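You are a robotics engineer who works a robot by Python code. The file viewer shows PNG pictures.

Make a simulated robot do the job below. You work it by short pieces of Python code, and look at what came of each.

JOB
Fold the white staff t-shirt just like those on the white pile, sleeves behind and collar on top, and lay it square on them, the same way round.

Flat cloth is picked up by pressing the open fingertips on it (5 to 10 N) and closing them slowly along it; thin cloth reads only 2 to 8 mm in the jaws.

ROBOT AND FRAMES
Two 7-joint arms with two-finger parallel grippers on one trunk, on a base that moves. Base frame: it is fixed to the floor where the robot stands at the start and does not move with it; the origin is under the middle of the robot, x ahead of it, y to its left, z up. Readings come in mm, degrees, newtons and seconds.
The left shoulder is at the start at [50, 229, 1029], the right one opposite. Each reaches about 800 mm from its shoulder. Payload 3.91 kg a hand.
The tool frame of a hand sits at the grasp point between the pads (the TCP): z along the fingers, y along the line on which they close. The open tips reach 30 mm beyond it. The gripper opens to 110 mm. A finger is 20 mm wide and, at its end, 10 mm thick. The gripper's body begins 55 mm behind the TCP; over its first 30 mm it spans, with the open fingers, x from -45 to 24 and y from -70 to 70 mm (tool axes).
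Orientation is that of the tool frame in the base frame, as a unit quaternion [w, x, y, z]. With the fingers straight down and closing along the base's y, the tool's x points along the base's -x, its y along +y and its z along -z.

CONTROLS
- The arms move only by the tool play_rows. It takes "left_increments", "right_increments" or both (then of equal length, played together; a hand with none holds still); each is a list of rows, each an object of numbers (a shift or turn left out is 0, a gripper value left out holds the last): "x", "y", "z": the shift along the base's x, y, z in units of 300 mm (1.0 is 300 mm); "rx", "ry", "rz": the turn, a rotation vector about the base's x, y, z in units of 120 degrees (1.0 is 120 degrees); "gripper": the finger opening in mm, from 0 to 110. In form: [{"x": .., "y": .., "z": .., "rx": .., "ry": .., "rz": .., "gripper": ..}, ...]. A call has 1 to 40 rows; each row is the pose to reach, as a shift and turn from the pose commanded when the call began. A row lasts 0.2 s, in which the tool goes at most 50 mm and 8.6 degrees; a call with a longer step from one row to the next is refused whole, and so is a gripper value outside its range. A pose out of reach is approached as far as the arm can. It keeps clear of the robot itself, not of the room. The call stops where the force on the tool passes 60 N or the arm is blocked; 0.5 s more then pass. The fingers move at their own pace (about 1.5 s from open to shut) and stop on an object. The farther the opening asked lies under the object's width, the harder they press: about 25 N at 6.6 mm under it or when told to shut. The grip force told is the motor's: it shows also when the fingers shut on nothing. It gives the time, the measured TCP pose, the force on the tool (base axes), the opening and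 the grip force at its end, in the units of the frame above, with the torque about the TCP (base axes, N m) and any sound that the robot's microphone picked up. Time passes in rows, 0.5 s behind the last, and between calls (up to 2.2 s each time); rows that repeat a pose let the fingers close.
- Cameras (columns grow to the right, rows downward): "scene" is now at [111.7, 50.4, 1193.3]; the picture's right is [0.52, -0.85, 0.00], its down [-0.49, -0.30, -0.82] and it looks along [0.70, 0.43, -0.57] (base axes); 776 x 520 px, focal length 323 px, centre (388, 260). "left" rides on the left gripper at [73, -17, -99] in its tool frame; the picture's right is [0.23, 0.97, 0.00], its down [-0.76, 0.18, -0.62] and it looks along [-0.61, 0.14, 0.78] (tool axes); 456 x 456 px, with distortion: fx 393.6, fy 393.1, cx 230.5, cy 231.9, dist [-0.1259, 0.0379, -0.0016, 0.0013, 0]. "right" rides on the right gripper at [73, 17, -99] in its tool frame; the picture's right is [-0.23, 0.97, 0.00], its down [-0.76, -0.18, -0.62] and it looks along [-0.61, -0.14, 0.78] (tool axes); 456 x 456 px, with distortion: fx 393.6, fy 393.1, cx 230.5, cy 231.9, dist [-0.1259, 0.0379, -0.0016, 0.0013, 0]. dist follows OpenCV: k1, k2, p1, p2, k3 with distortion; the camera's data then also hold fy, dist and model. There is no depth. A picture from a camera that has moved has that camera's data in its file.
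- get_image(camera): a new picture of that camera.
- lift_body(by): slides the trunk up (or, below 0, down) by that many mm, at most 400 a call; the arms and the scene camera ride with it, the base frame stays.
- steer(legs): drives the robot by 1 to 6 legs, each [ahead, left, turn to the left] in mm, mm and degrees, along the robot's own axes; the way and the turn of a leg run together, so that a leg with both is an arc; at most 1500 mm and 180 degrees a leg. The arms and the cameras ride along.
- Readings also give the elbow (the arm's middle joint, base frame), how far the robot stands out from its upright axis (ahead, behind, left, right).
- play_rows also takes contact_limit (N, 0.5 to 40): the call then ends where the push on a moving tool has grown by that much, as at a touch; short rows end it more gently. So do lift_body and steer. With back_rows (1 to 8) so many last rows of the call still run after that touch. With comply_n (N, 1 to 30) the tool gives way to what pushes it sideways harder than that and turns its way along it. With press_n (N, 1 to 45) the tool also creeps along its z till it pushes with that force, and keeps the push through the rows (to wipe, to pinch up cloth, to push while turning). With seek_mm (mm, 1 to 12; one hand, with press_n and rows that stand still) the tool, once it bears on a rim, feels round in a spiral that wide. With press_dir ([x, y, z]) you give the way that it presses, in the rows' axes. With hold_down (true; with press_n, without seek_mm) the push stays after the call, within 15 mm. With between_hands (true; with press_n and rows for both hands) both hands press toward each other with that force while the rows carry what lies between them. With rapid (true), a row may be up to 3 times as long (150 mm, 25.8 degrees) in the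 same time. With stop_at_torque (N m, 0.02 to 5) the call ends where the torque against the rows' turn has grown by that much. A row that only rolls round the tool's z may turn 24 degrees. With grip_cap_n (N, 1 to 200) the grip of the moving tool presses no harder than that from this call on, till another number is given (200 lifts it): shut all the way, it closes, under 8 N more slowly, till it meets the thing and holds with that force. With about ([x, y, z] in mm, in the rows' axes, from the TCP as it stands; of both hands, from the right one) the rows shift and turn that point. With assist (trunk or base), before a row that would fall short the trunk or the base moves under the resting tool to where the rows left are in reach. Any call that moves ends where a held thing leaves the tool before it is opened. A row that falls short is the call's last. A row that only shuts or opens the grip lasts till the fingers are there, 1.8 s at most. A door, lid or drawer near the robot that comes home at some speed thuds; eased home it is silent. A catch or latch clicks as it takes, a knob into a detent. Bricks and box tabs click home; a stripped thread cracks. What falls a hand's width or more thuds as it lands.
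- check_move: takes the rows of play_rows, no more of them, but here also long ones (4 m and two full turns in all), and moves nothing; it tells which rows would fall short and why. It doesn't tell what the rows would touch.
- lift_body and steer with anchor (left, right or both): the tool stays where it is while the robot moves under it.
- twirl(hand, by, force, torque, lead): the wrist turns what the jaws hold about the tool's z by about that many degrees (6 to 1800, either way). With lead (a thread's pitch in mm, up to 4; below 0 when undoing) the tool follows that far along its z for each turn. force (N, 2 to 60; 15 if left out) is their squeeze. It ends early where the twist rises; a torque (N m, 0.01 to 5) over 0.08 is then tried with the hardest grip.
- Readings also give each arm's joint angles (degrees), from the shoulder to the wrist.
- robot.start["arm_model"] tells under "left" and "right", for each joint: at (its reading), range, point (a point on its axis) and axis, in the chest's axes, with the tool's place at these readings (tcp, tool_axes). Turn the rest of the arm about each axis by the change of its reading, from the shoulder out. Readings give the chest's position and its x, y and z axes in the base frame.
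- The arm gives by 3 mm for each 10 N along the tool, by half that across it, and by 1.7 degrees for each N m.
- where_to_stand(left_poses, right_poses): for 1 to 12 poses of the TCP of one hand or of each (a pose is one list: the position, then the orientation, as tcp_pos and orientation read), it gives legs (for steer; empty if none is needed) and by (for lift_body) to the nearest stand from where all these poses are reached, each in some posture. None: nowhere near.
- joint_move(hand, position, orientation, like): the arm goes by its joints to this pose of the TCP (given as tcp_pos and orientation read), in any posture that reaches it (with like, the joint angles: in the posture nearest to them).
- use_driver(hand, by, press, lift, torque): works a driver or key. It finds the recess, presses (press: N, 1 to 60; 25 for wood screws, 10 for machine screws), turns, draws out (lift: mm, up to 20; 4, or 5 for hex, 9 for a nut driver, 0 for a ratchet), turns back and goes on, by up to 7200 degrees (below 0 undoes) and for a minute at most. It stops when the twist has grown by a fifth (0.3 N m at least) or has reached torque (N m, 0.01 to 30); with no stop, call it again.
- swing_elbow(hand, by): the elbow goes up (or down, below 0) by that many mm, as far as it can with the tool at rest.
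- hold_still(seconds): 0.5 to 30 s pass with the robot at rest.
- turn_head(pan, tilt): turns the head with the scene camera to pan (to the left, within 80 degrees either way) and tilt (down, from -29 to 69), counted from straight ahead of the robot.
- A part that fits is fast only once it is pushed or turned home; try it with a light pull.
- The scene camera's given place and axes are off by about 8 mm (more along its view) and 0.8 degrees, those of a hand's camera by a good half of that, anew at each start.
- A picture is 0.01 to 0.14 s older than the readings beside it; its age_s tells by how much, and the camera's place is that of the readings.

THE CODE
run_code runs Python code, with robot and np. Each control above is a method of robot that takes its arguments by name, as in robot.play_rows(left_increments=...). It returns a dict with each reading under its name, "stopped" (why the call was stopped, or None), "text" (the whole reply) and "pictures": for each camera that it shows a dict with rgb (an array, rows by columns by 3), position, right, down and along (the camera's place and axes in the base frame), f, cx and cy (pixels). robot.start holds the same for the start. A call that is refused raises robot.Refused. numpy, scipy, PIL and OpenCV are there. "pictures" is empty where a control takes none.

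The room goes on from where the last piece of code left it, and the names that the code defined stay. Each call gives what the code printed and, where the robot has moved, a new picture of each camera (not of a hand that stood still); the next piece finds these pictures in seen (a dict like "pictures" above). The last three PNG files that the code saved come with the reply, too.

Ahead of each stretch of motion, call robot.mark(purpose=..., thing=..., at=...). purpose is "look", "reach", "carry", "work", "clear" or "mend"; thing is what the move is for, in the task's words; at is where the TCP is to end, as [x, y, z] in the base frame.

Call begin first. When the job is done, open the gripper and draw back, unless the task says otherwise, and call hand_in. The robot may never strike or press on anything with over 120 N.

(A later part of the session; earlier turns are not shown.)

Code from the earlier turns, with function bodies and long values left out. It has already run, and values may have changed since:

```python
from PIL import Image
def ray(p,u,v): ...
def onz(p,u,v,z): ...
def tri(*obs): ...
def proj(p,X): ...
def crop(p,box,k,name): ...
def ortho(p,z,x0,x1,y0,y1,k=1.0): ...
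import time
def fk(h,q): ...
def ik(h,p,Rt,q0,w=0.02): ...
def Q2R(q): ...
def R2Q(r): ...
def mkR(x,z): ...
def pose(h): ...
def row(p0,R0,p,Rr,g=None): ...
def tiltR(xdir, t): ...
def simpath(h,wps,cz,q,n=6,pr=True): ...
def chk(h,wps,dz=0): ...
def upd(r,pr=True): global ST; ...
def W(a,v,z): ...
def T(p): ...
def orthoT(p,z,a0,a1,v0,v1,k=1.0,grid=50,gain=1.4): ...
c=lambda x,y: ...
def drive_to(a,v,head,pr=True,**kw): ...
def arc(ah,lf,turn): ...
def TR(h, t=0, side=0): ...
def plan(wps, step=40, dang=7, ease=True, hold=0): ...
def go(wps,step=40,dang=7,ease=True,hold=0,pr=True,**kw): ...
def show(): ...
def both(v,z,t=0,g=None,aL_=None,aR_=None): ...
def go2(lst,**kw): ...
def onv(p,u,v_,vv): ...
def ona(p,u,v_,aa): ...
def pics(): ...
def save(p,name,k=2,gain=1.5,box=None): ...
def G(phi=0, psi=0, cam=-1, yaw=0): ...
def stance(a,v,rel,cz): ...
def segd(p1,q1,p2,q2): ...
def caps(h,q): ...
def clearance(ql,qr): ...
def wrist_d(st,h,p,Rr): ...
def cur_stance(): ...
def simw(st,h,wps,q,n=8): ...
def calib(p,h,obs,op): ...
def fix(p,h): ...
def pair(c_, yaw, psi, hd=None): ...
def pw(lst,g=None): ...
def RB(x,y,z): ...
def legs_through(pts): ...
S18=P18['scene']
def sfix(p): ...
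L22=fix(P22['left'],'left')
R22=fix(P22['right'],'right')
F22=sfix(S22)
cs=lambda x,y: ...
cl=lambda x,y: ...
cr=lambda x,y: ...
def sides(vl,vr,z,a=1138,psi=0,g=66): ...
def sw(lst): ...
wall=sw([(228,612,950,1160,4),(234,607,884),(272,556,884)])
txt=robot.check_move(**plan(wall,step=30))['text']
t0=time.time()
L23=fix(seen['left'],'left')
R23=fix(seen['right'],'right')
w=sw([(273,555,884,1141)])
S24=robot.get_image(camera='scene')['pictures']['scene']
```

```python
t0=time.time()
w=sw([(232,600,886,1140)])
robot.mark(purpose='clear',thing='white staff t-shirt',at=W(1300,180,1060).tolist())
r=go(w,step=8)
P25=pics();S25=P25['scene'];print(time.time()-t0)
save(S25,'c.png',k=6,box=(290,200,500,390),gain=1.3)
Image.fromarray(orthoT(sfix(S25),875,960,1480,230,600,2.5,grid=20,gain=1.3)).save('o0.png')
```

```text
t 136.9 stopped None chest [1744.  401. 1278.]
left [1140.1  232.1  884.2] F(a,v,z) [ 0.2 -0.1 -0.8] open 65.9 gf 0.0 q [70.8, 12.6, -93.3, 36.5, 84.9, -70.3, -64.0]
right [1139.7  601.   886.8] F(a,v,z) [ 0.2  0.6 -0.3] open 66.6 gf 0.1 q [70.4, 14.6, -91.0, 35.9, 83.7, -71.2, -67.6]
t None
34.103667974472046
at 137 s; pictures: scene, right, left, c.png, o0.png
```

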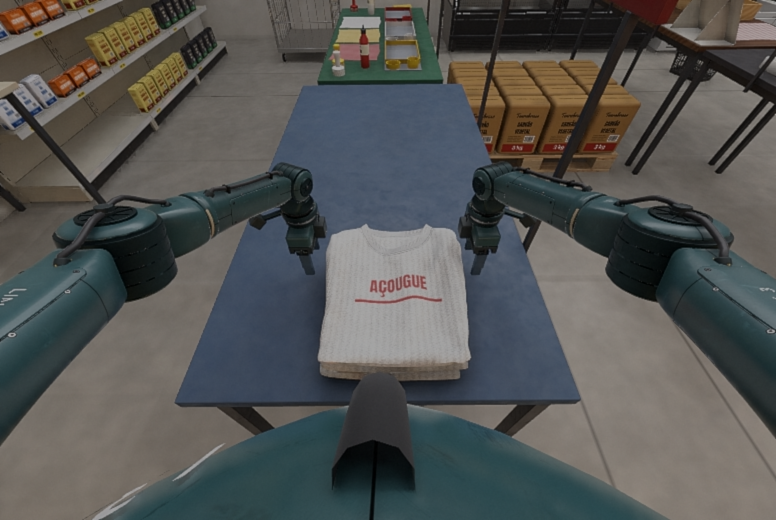

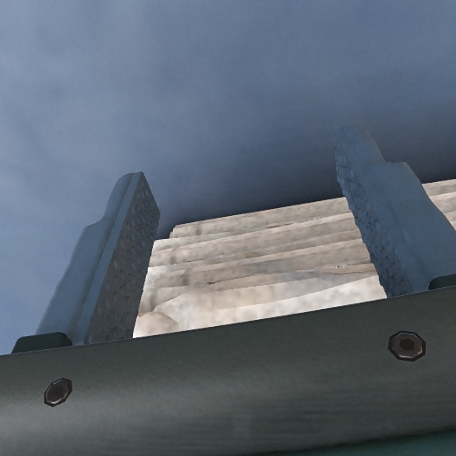

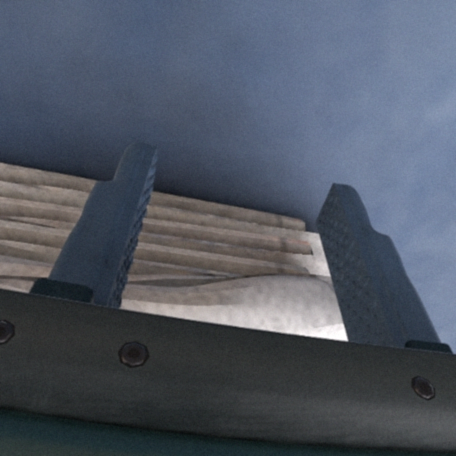

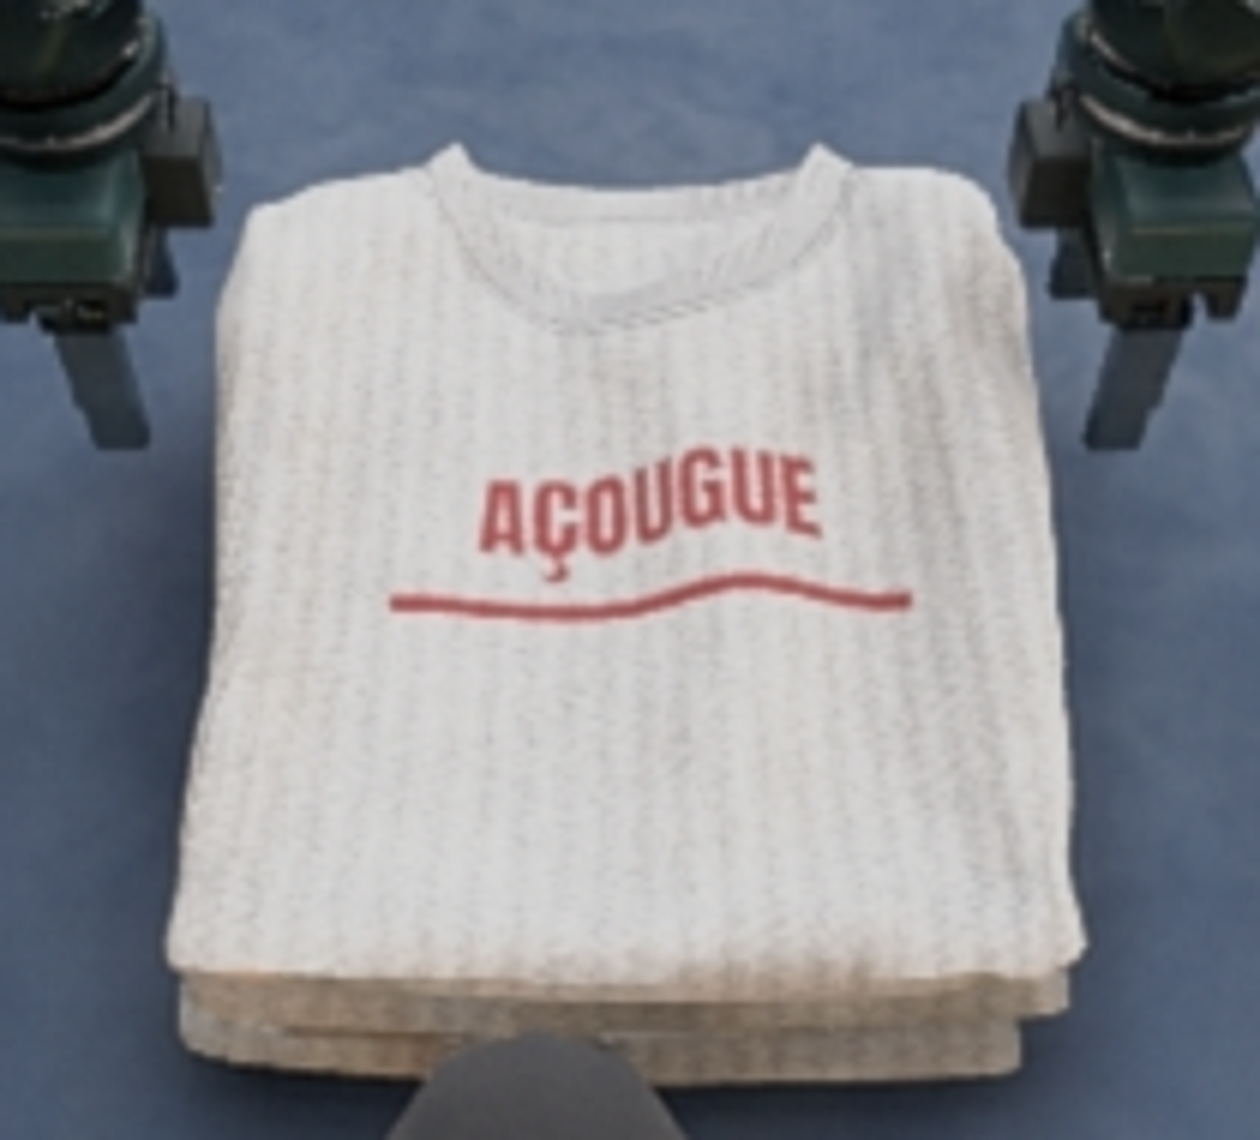

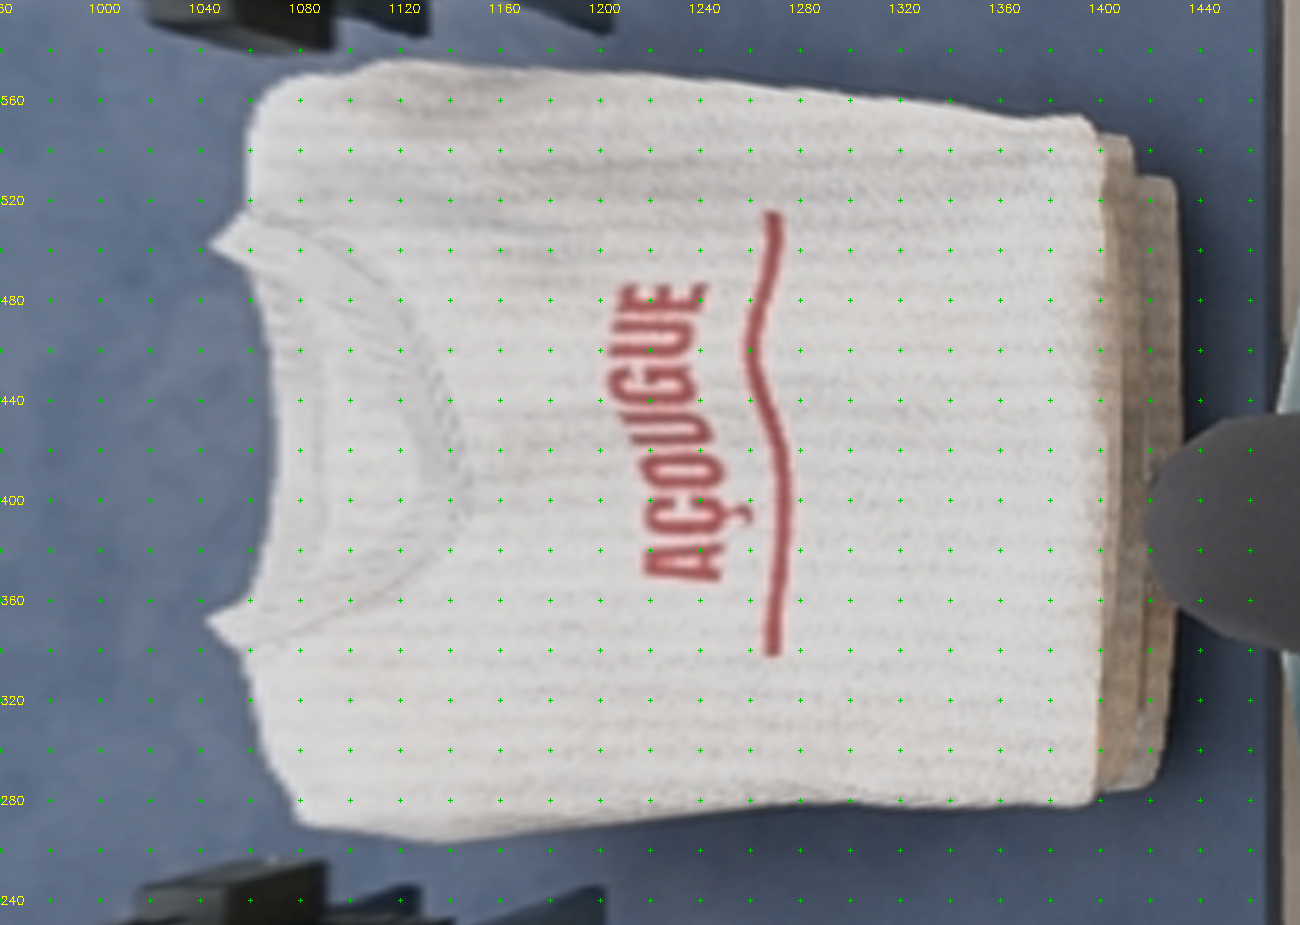

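```python
t0=time.time()
w=sw([(215,618,960,1160,4,90),(170,660,1080,1310,15,110)])
print(robot.check_move(**plan(w,step=35))['text'])
robot.mark(purpose='clear',thing='white staff t-shirt',at=w['left'][-1][0].tolist())
r=go(w,step=35)
P26=pics();S26=P26['scene'];print(time.time()-t0)
a_=orthoT(sfix(S18),850,1000,1460,230,600,1.8,grid=20,gain=1.3);b_=orthoT(sfix(S26),880,1000,1460,230,600,1.8,grid=20,gain=1.3)
Image.fromarray(np.hstack([a_,b_])).save('o0.png')
Image.fromarray(np.hstack([P26['left']['rgb'],P26['right']['rgb']])).resize((1824,912),Image.BICUBIC).save('l.png')
```

```text
every row is in reach
t 139.4 stopped None chest [1744.  401. 1278.]
left [1310.   169.9 1079. ] F(a,v,z) [ 0.1 -0.4 -0.4] open 109.8 gf 0.2 q [88.6, 59.9, -91.5, 121.4, 74.4, -81.2, -26.8]
right [1310.7  660.5 1082.1] F(a,v,z) [0.5 0.1 0. ] open 110.1 gf 0.1 q [86.1, 63.6, -88.1, 120.6, 75.0, -81.2, -32.5]
t None
3.143697500228882
at 139 s; pictures: scene, right, left, o0.png, l.png
```

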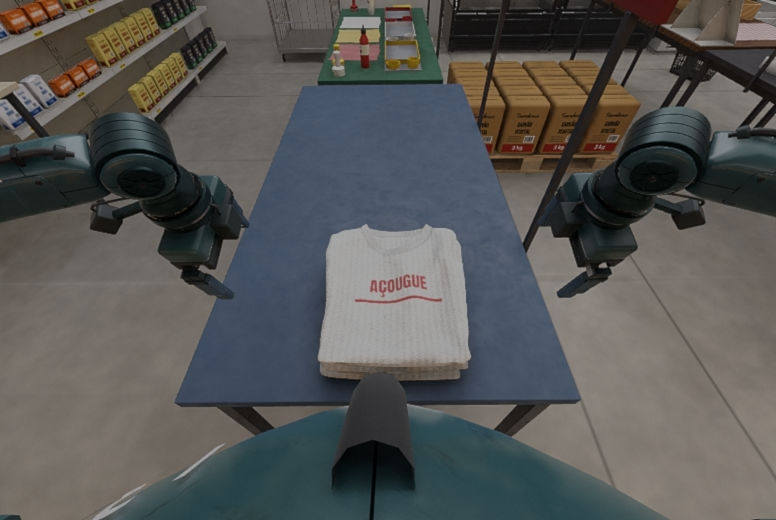

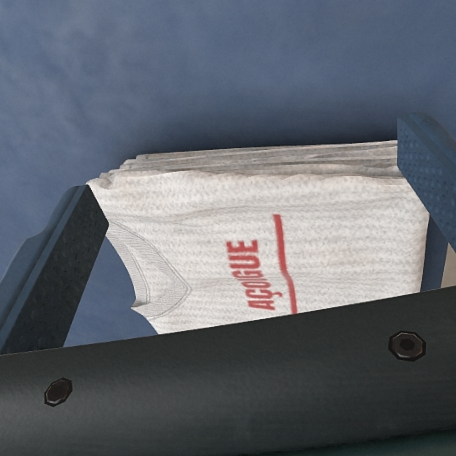

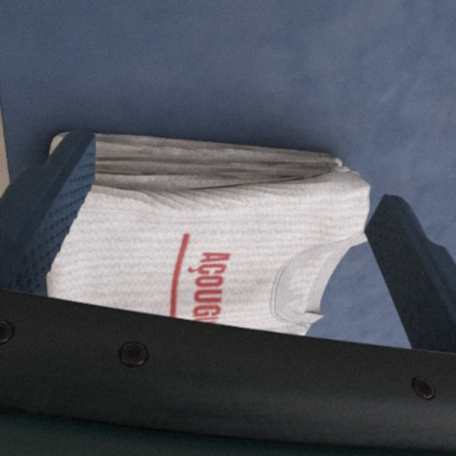

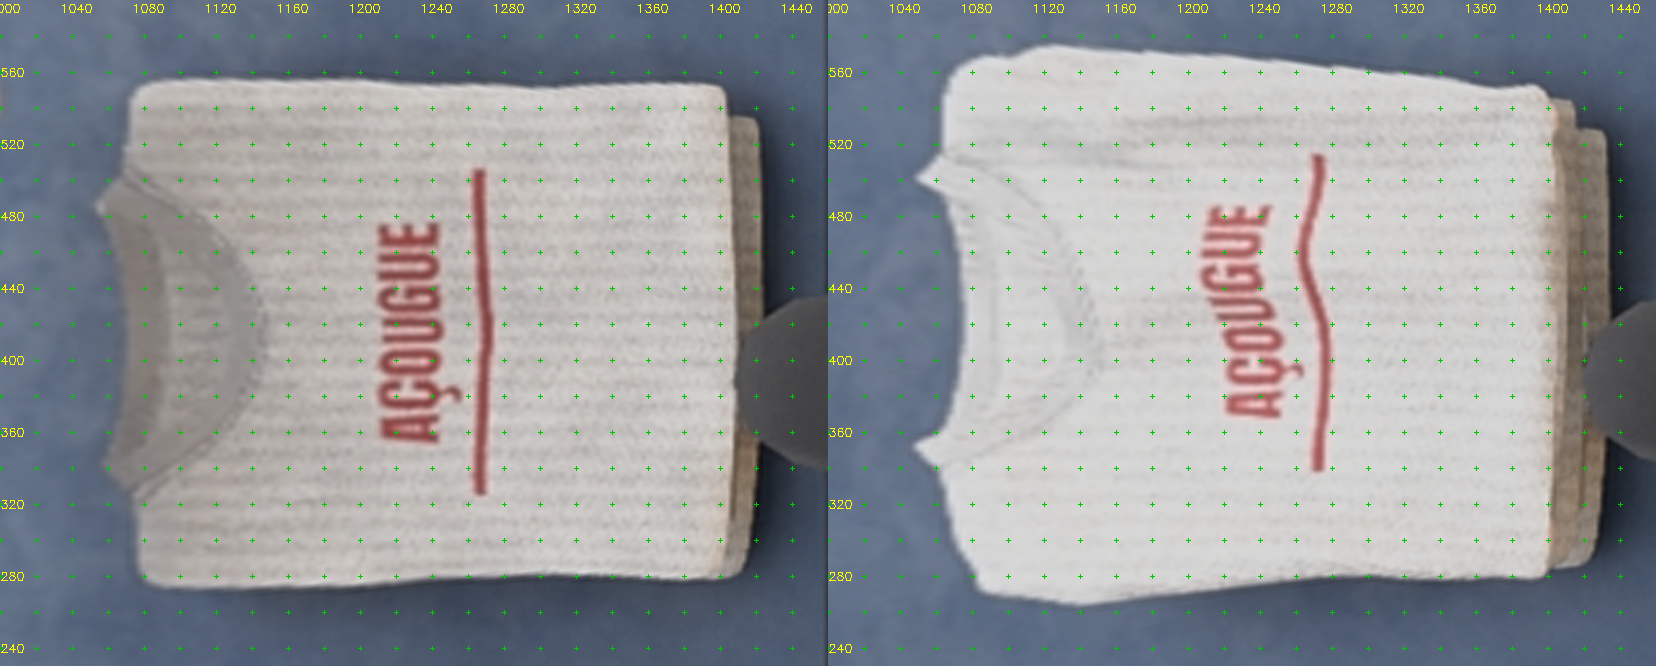

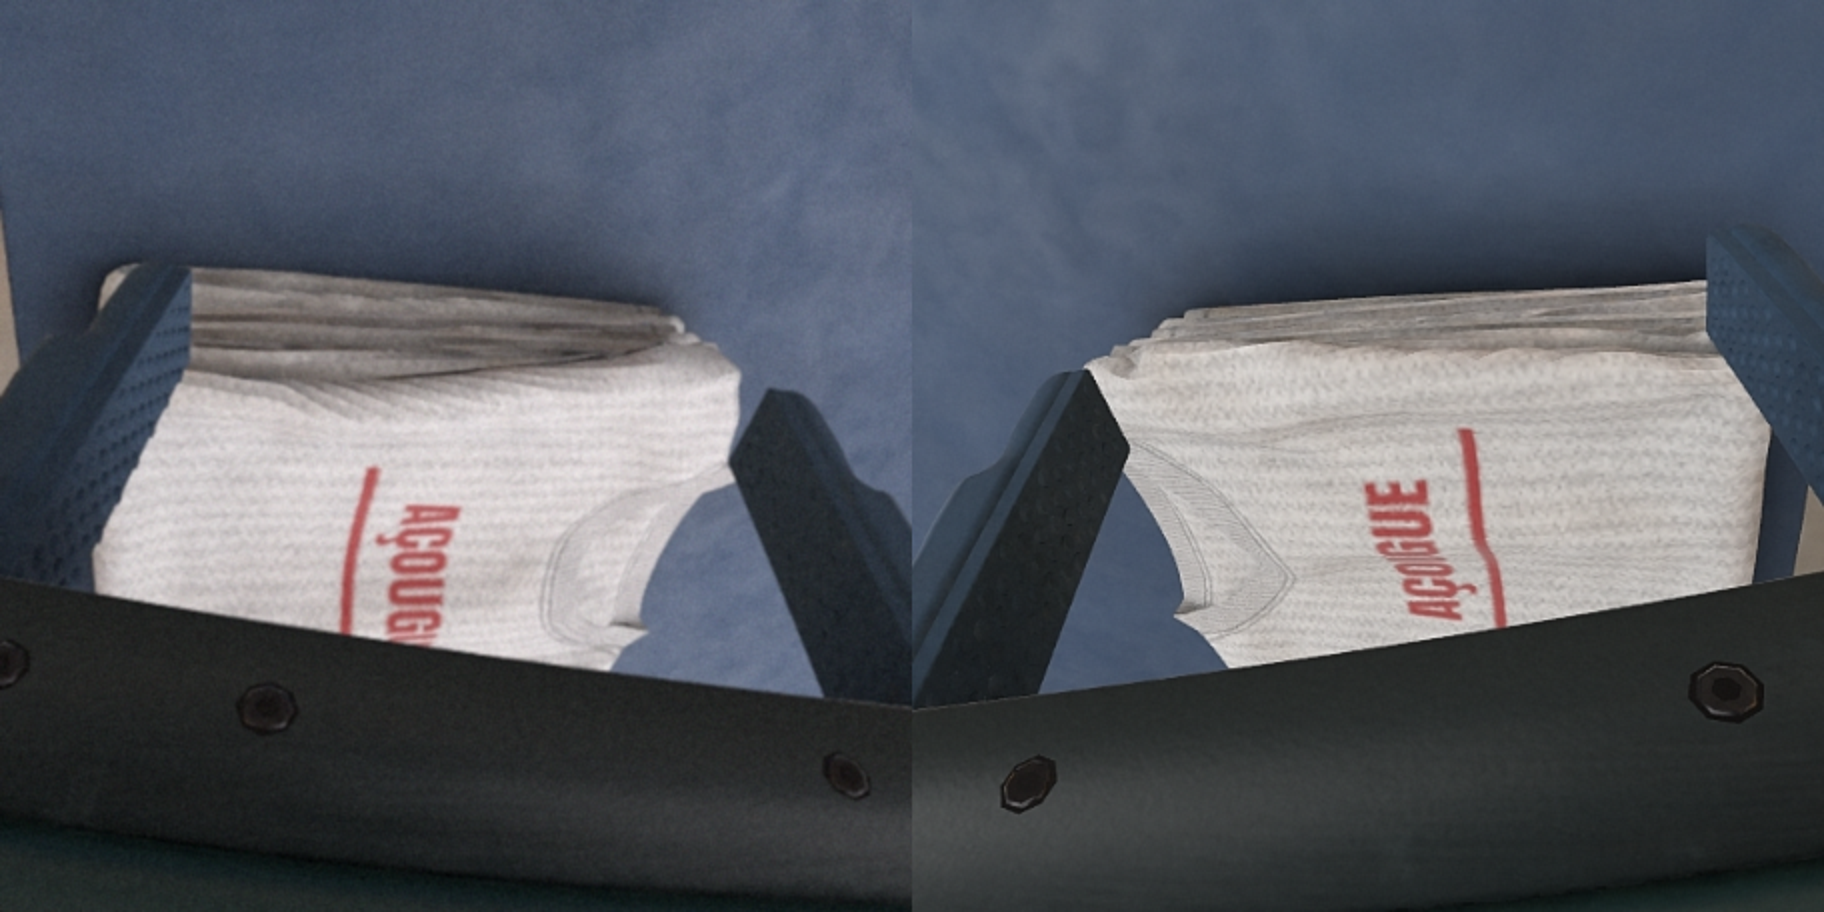

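Request:
hand_in()

```text
Handed in.
```

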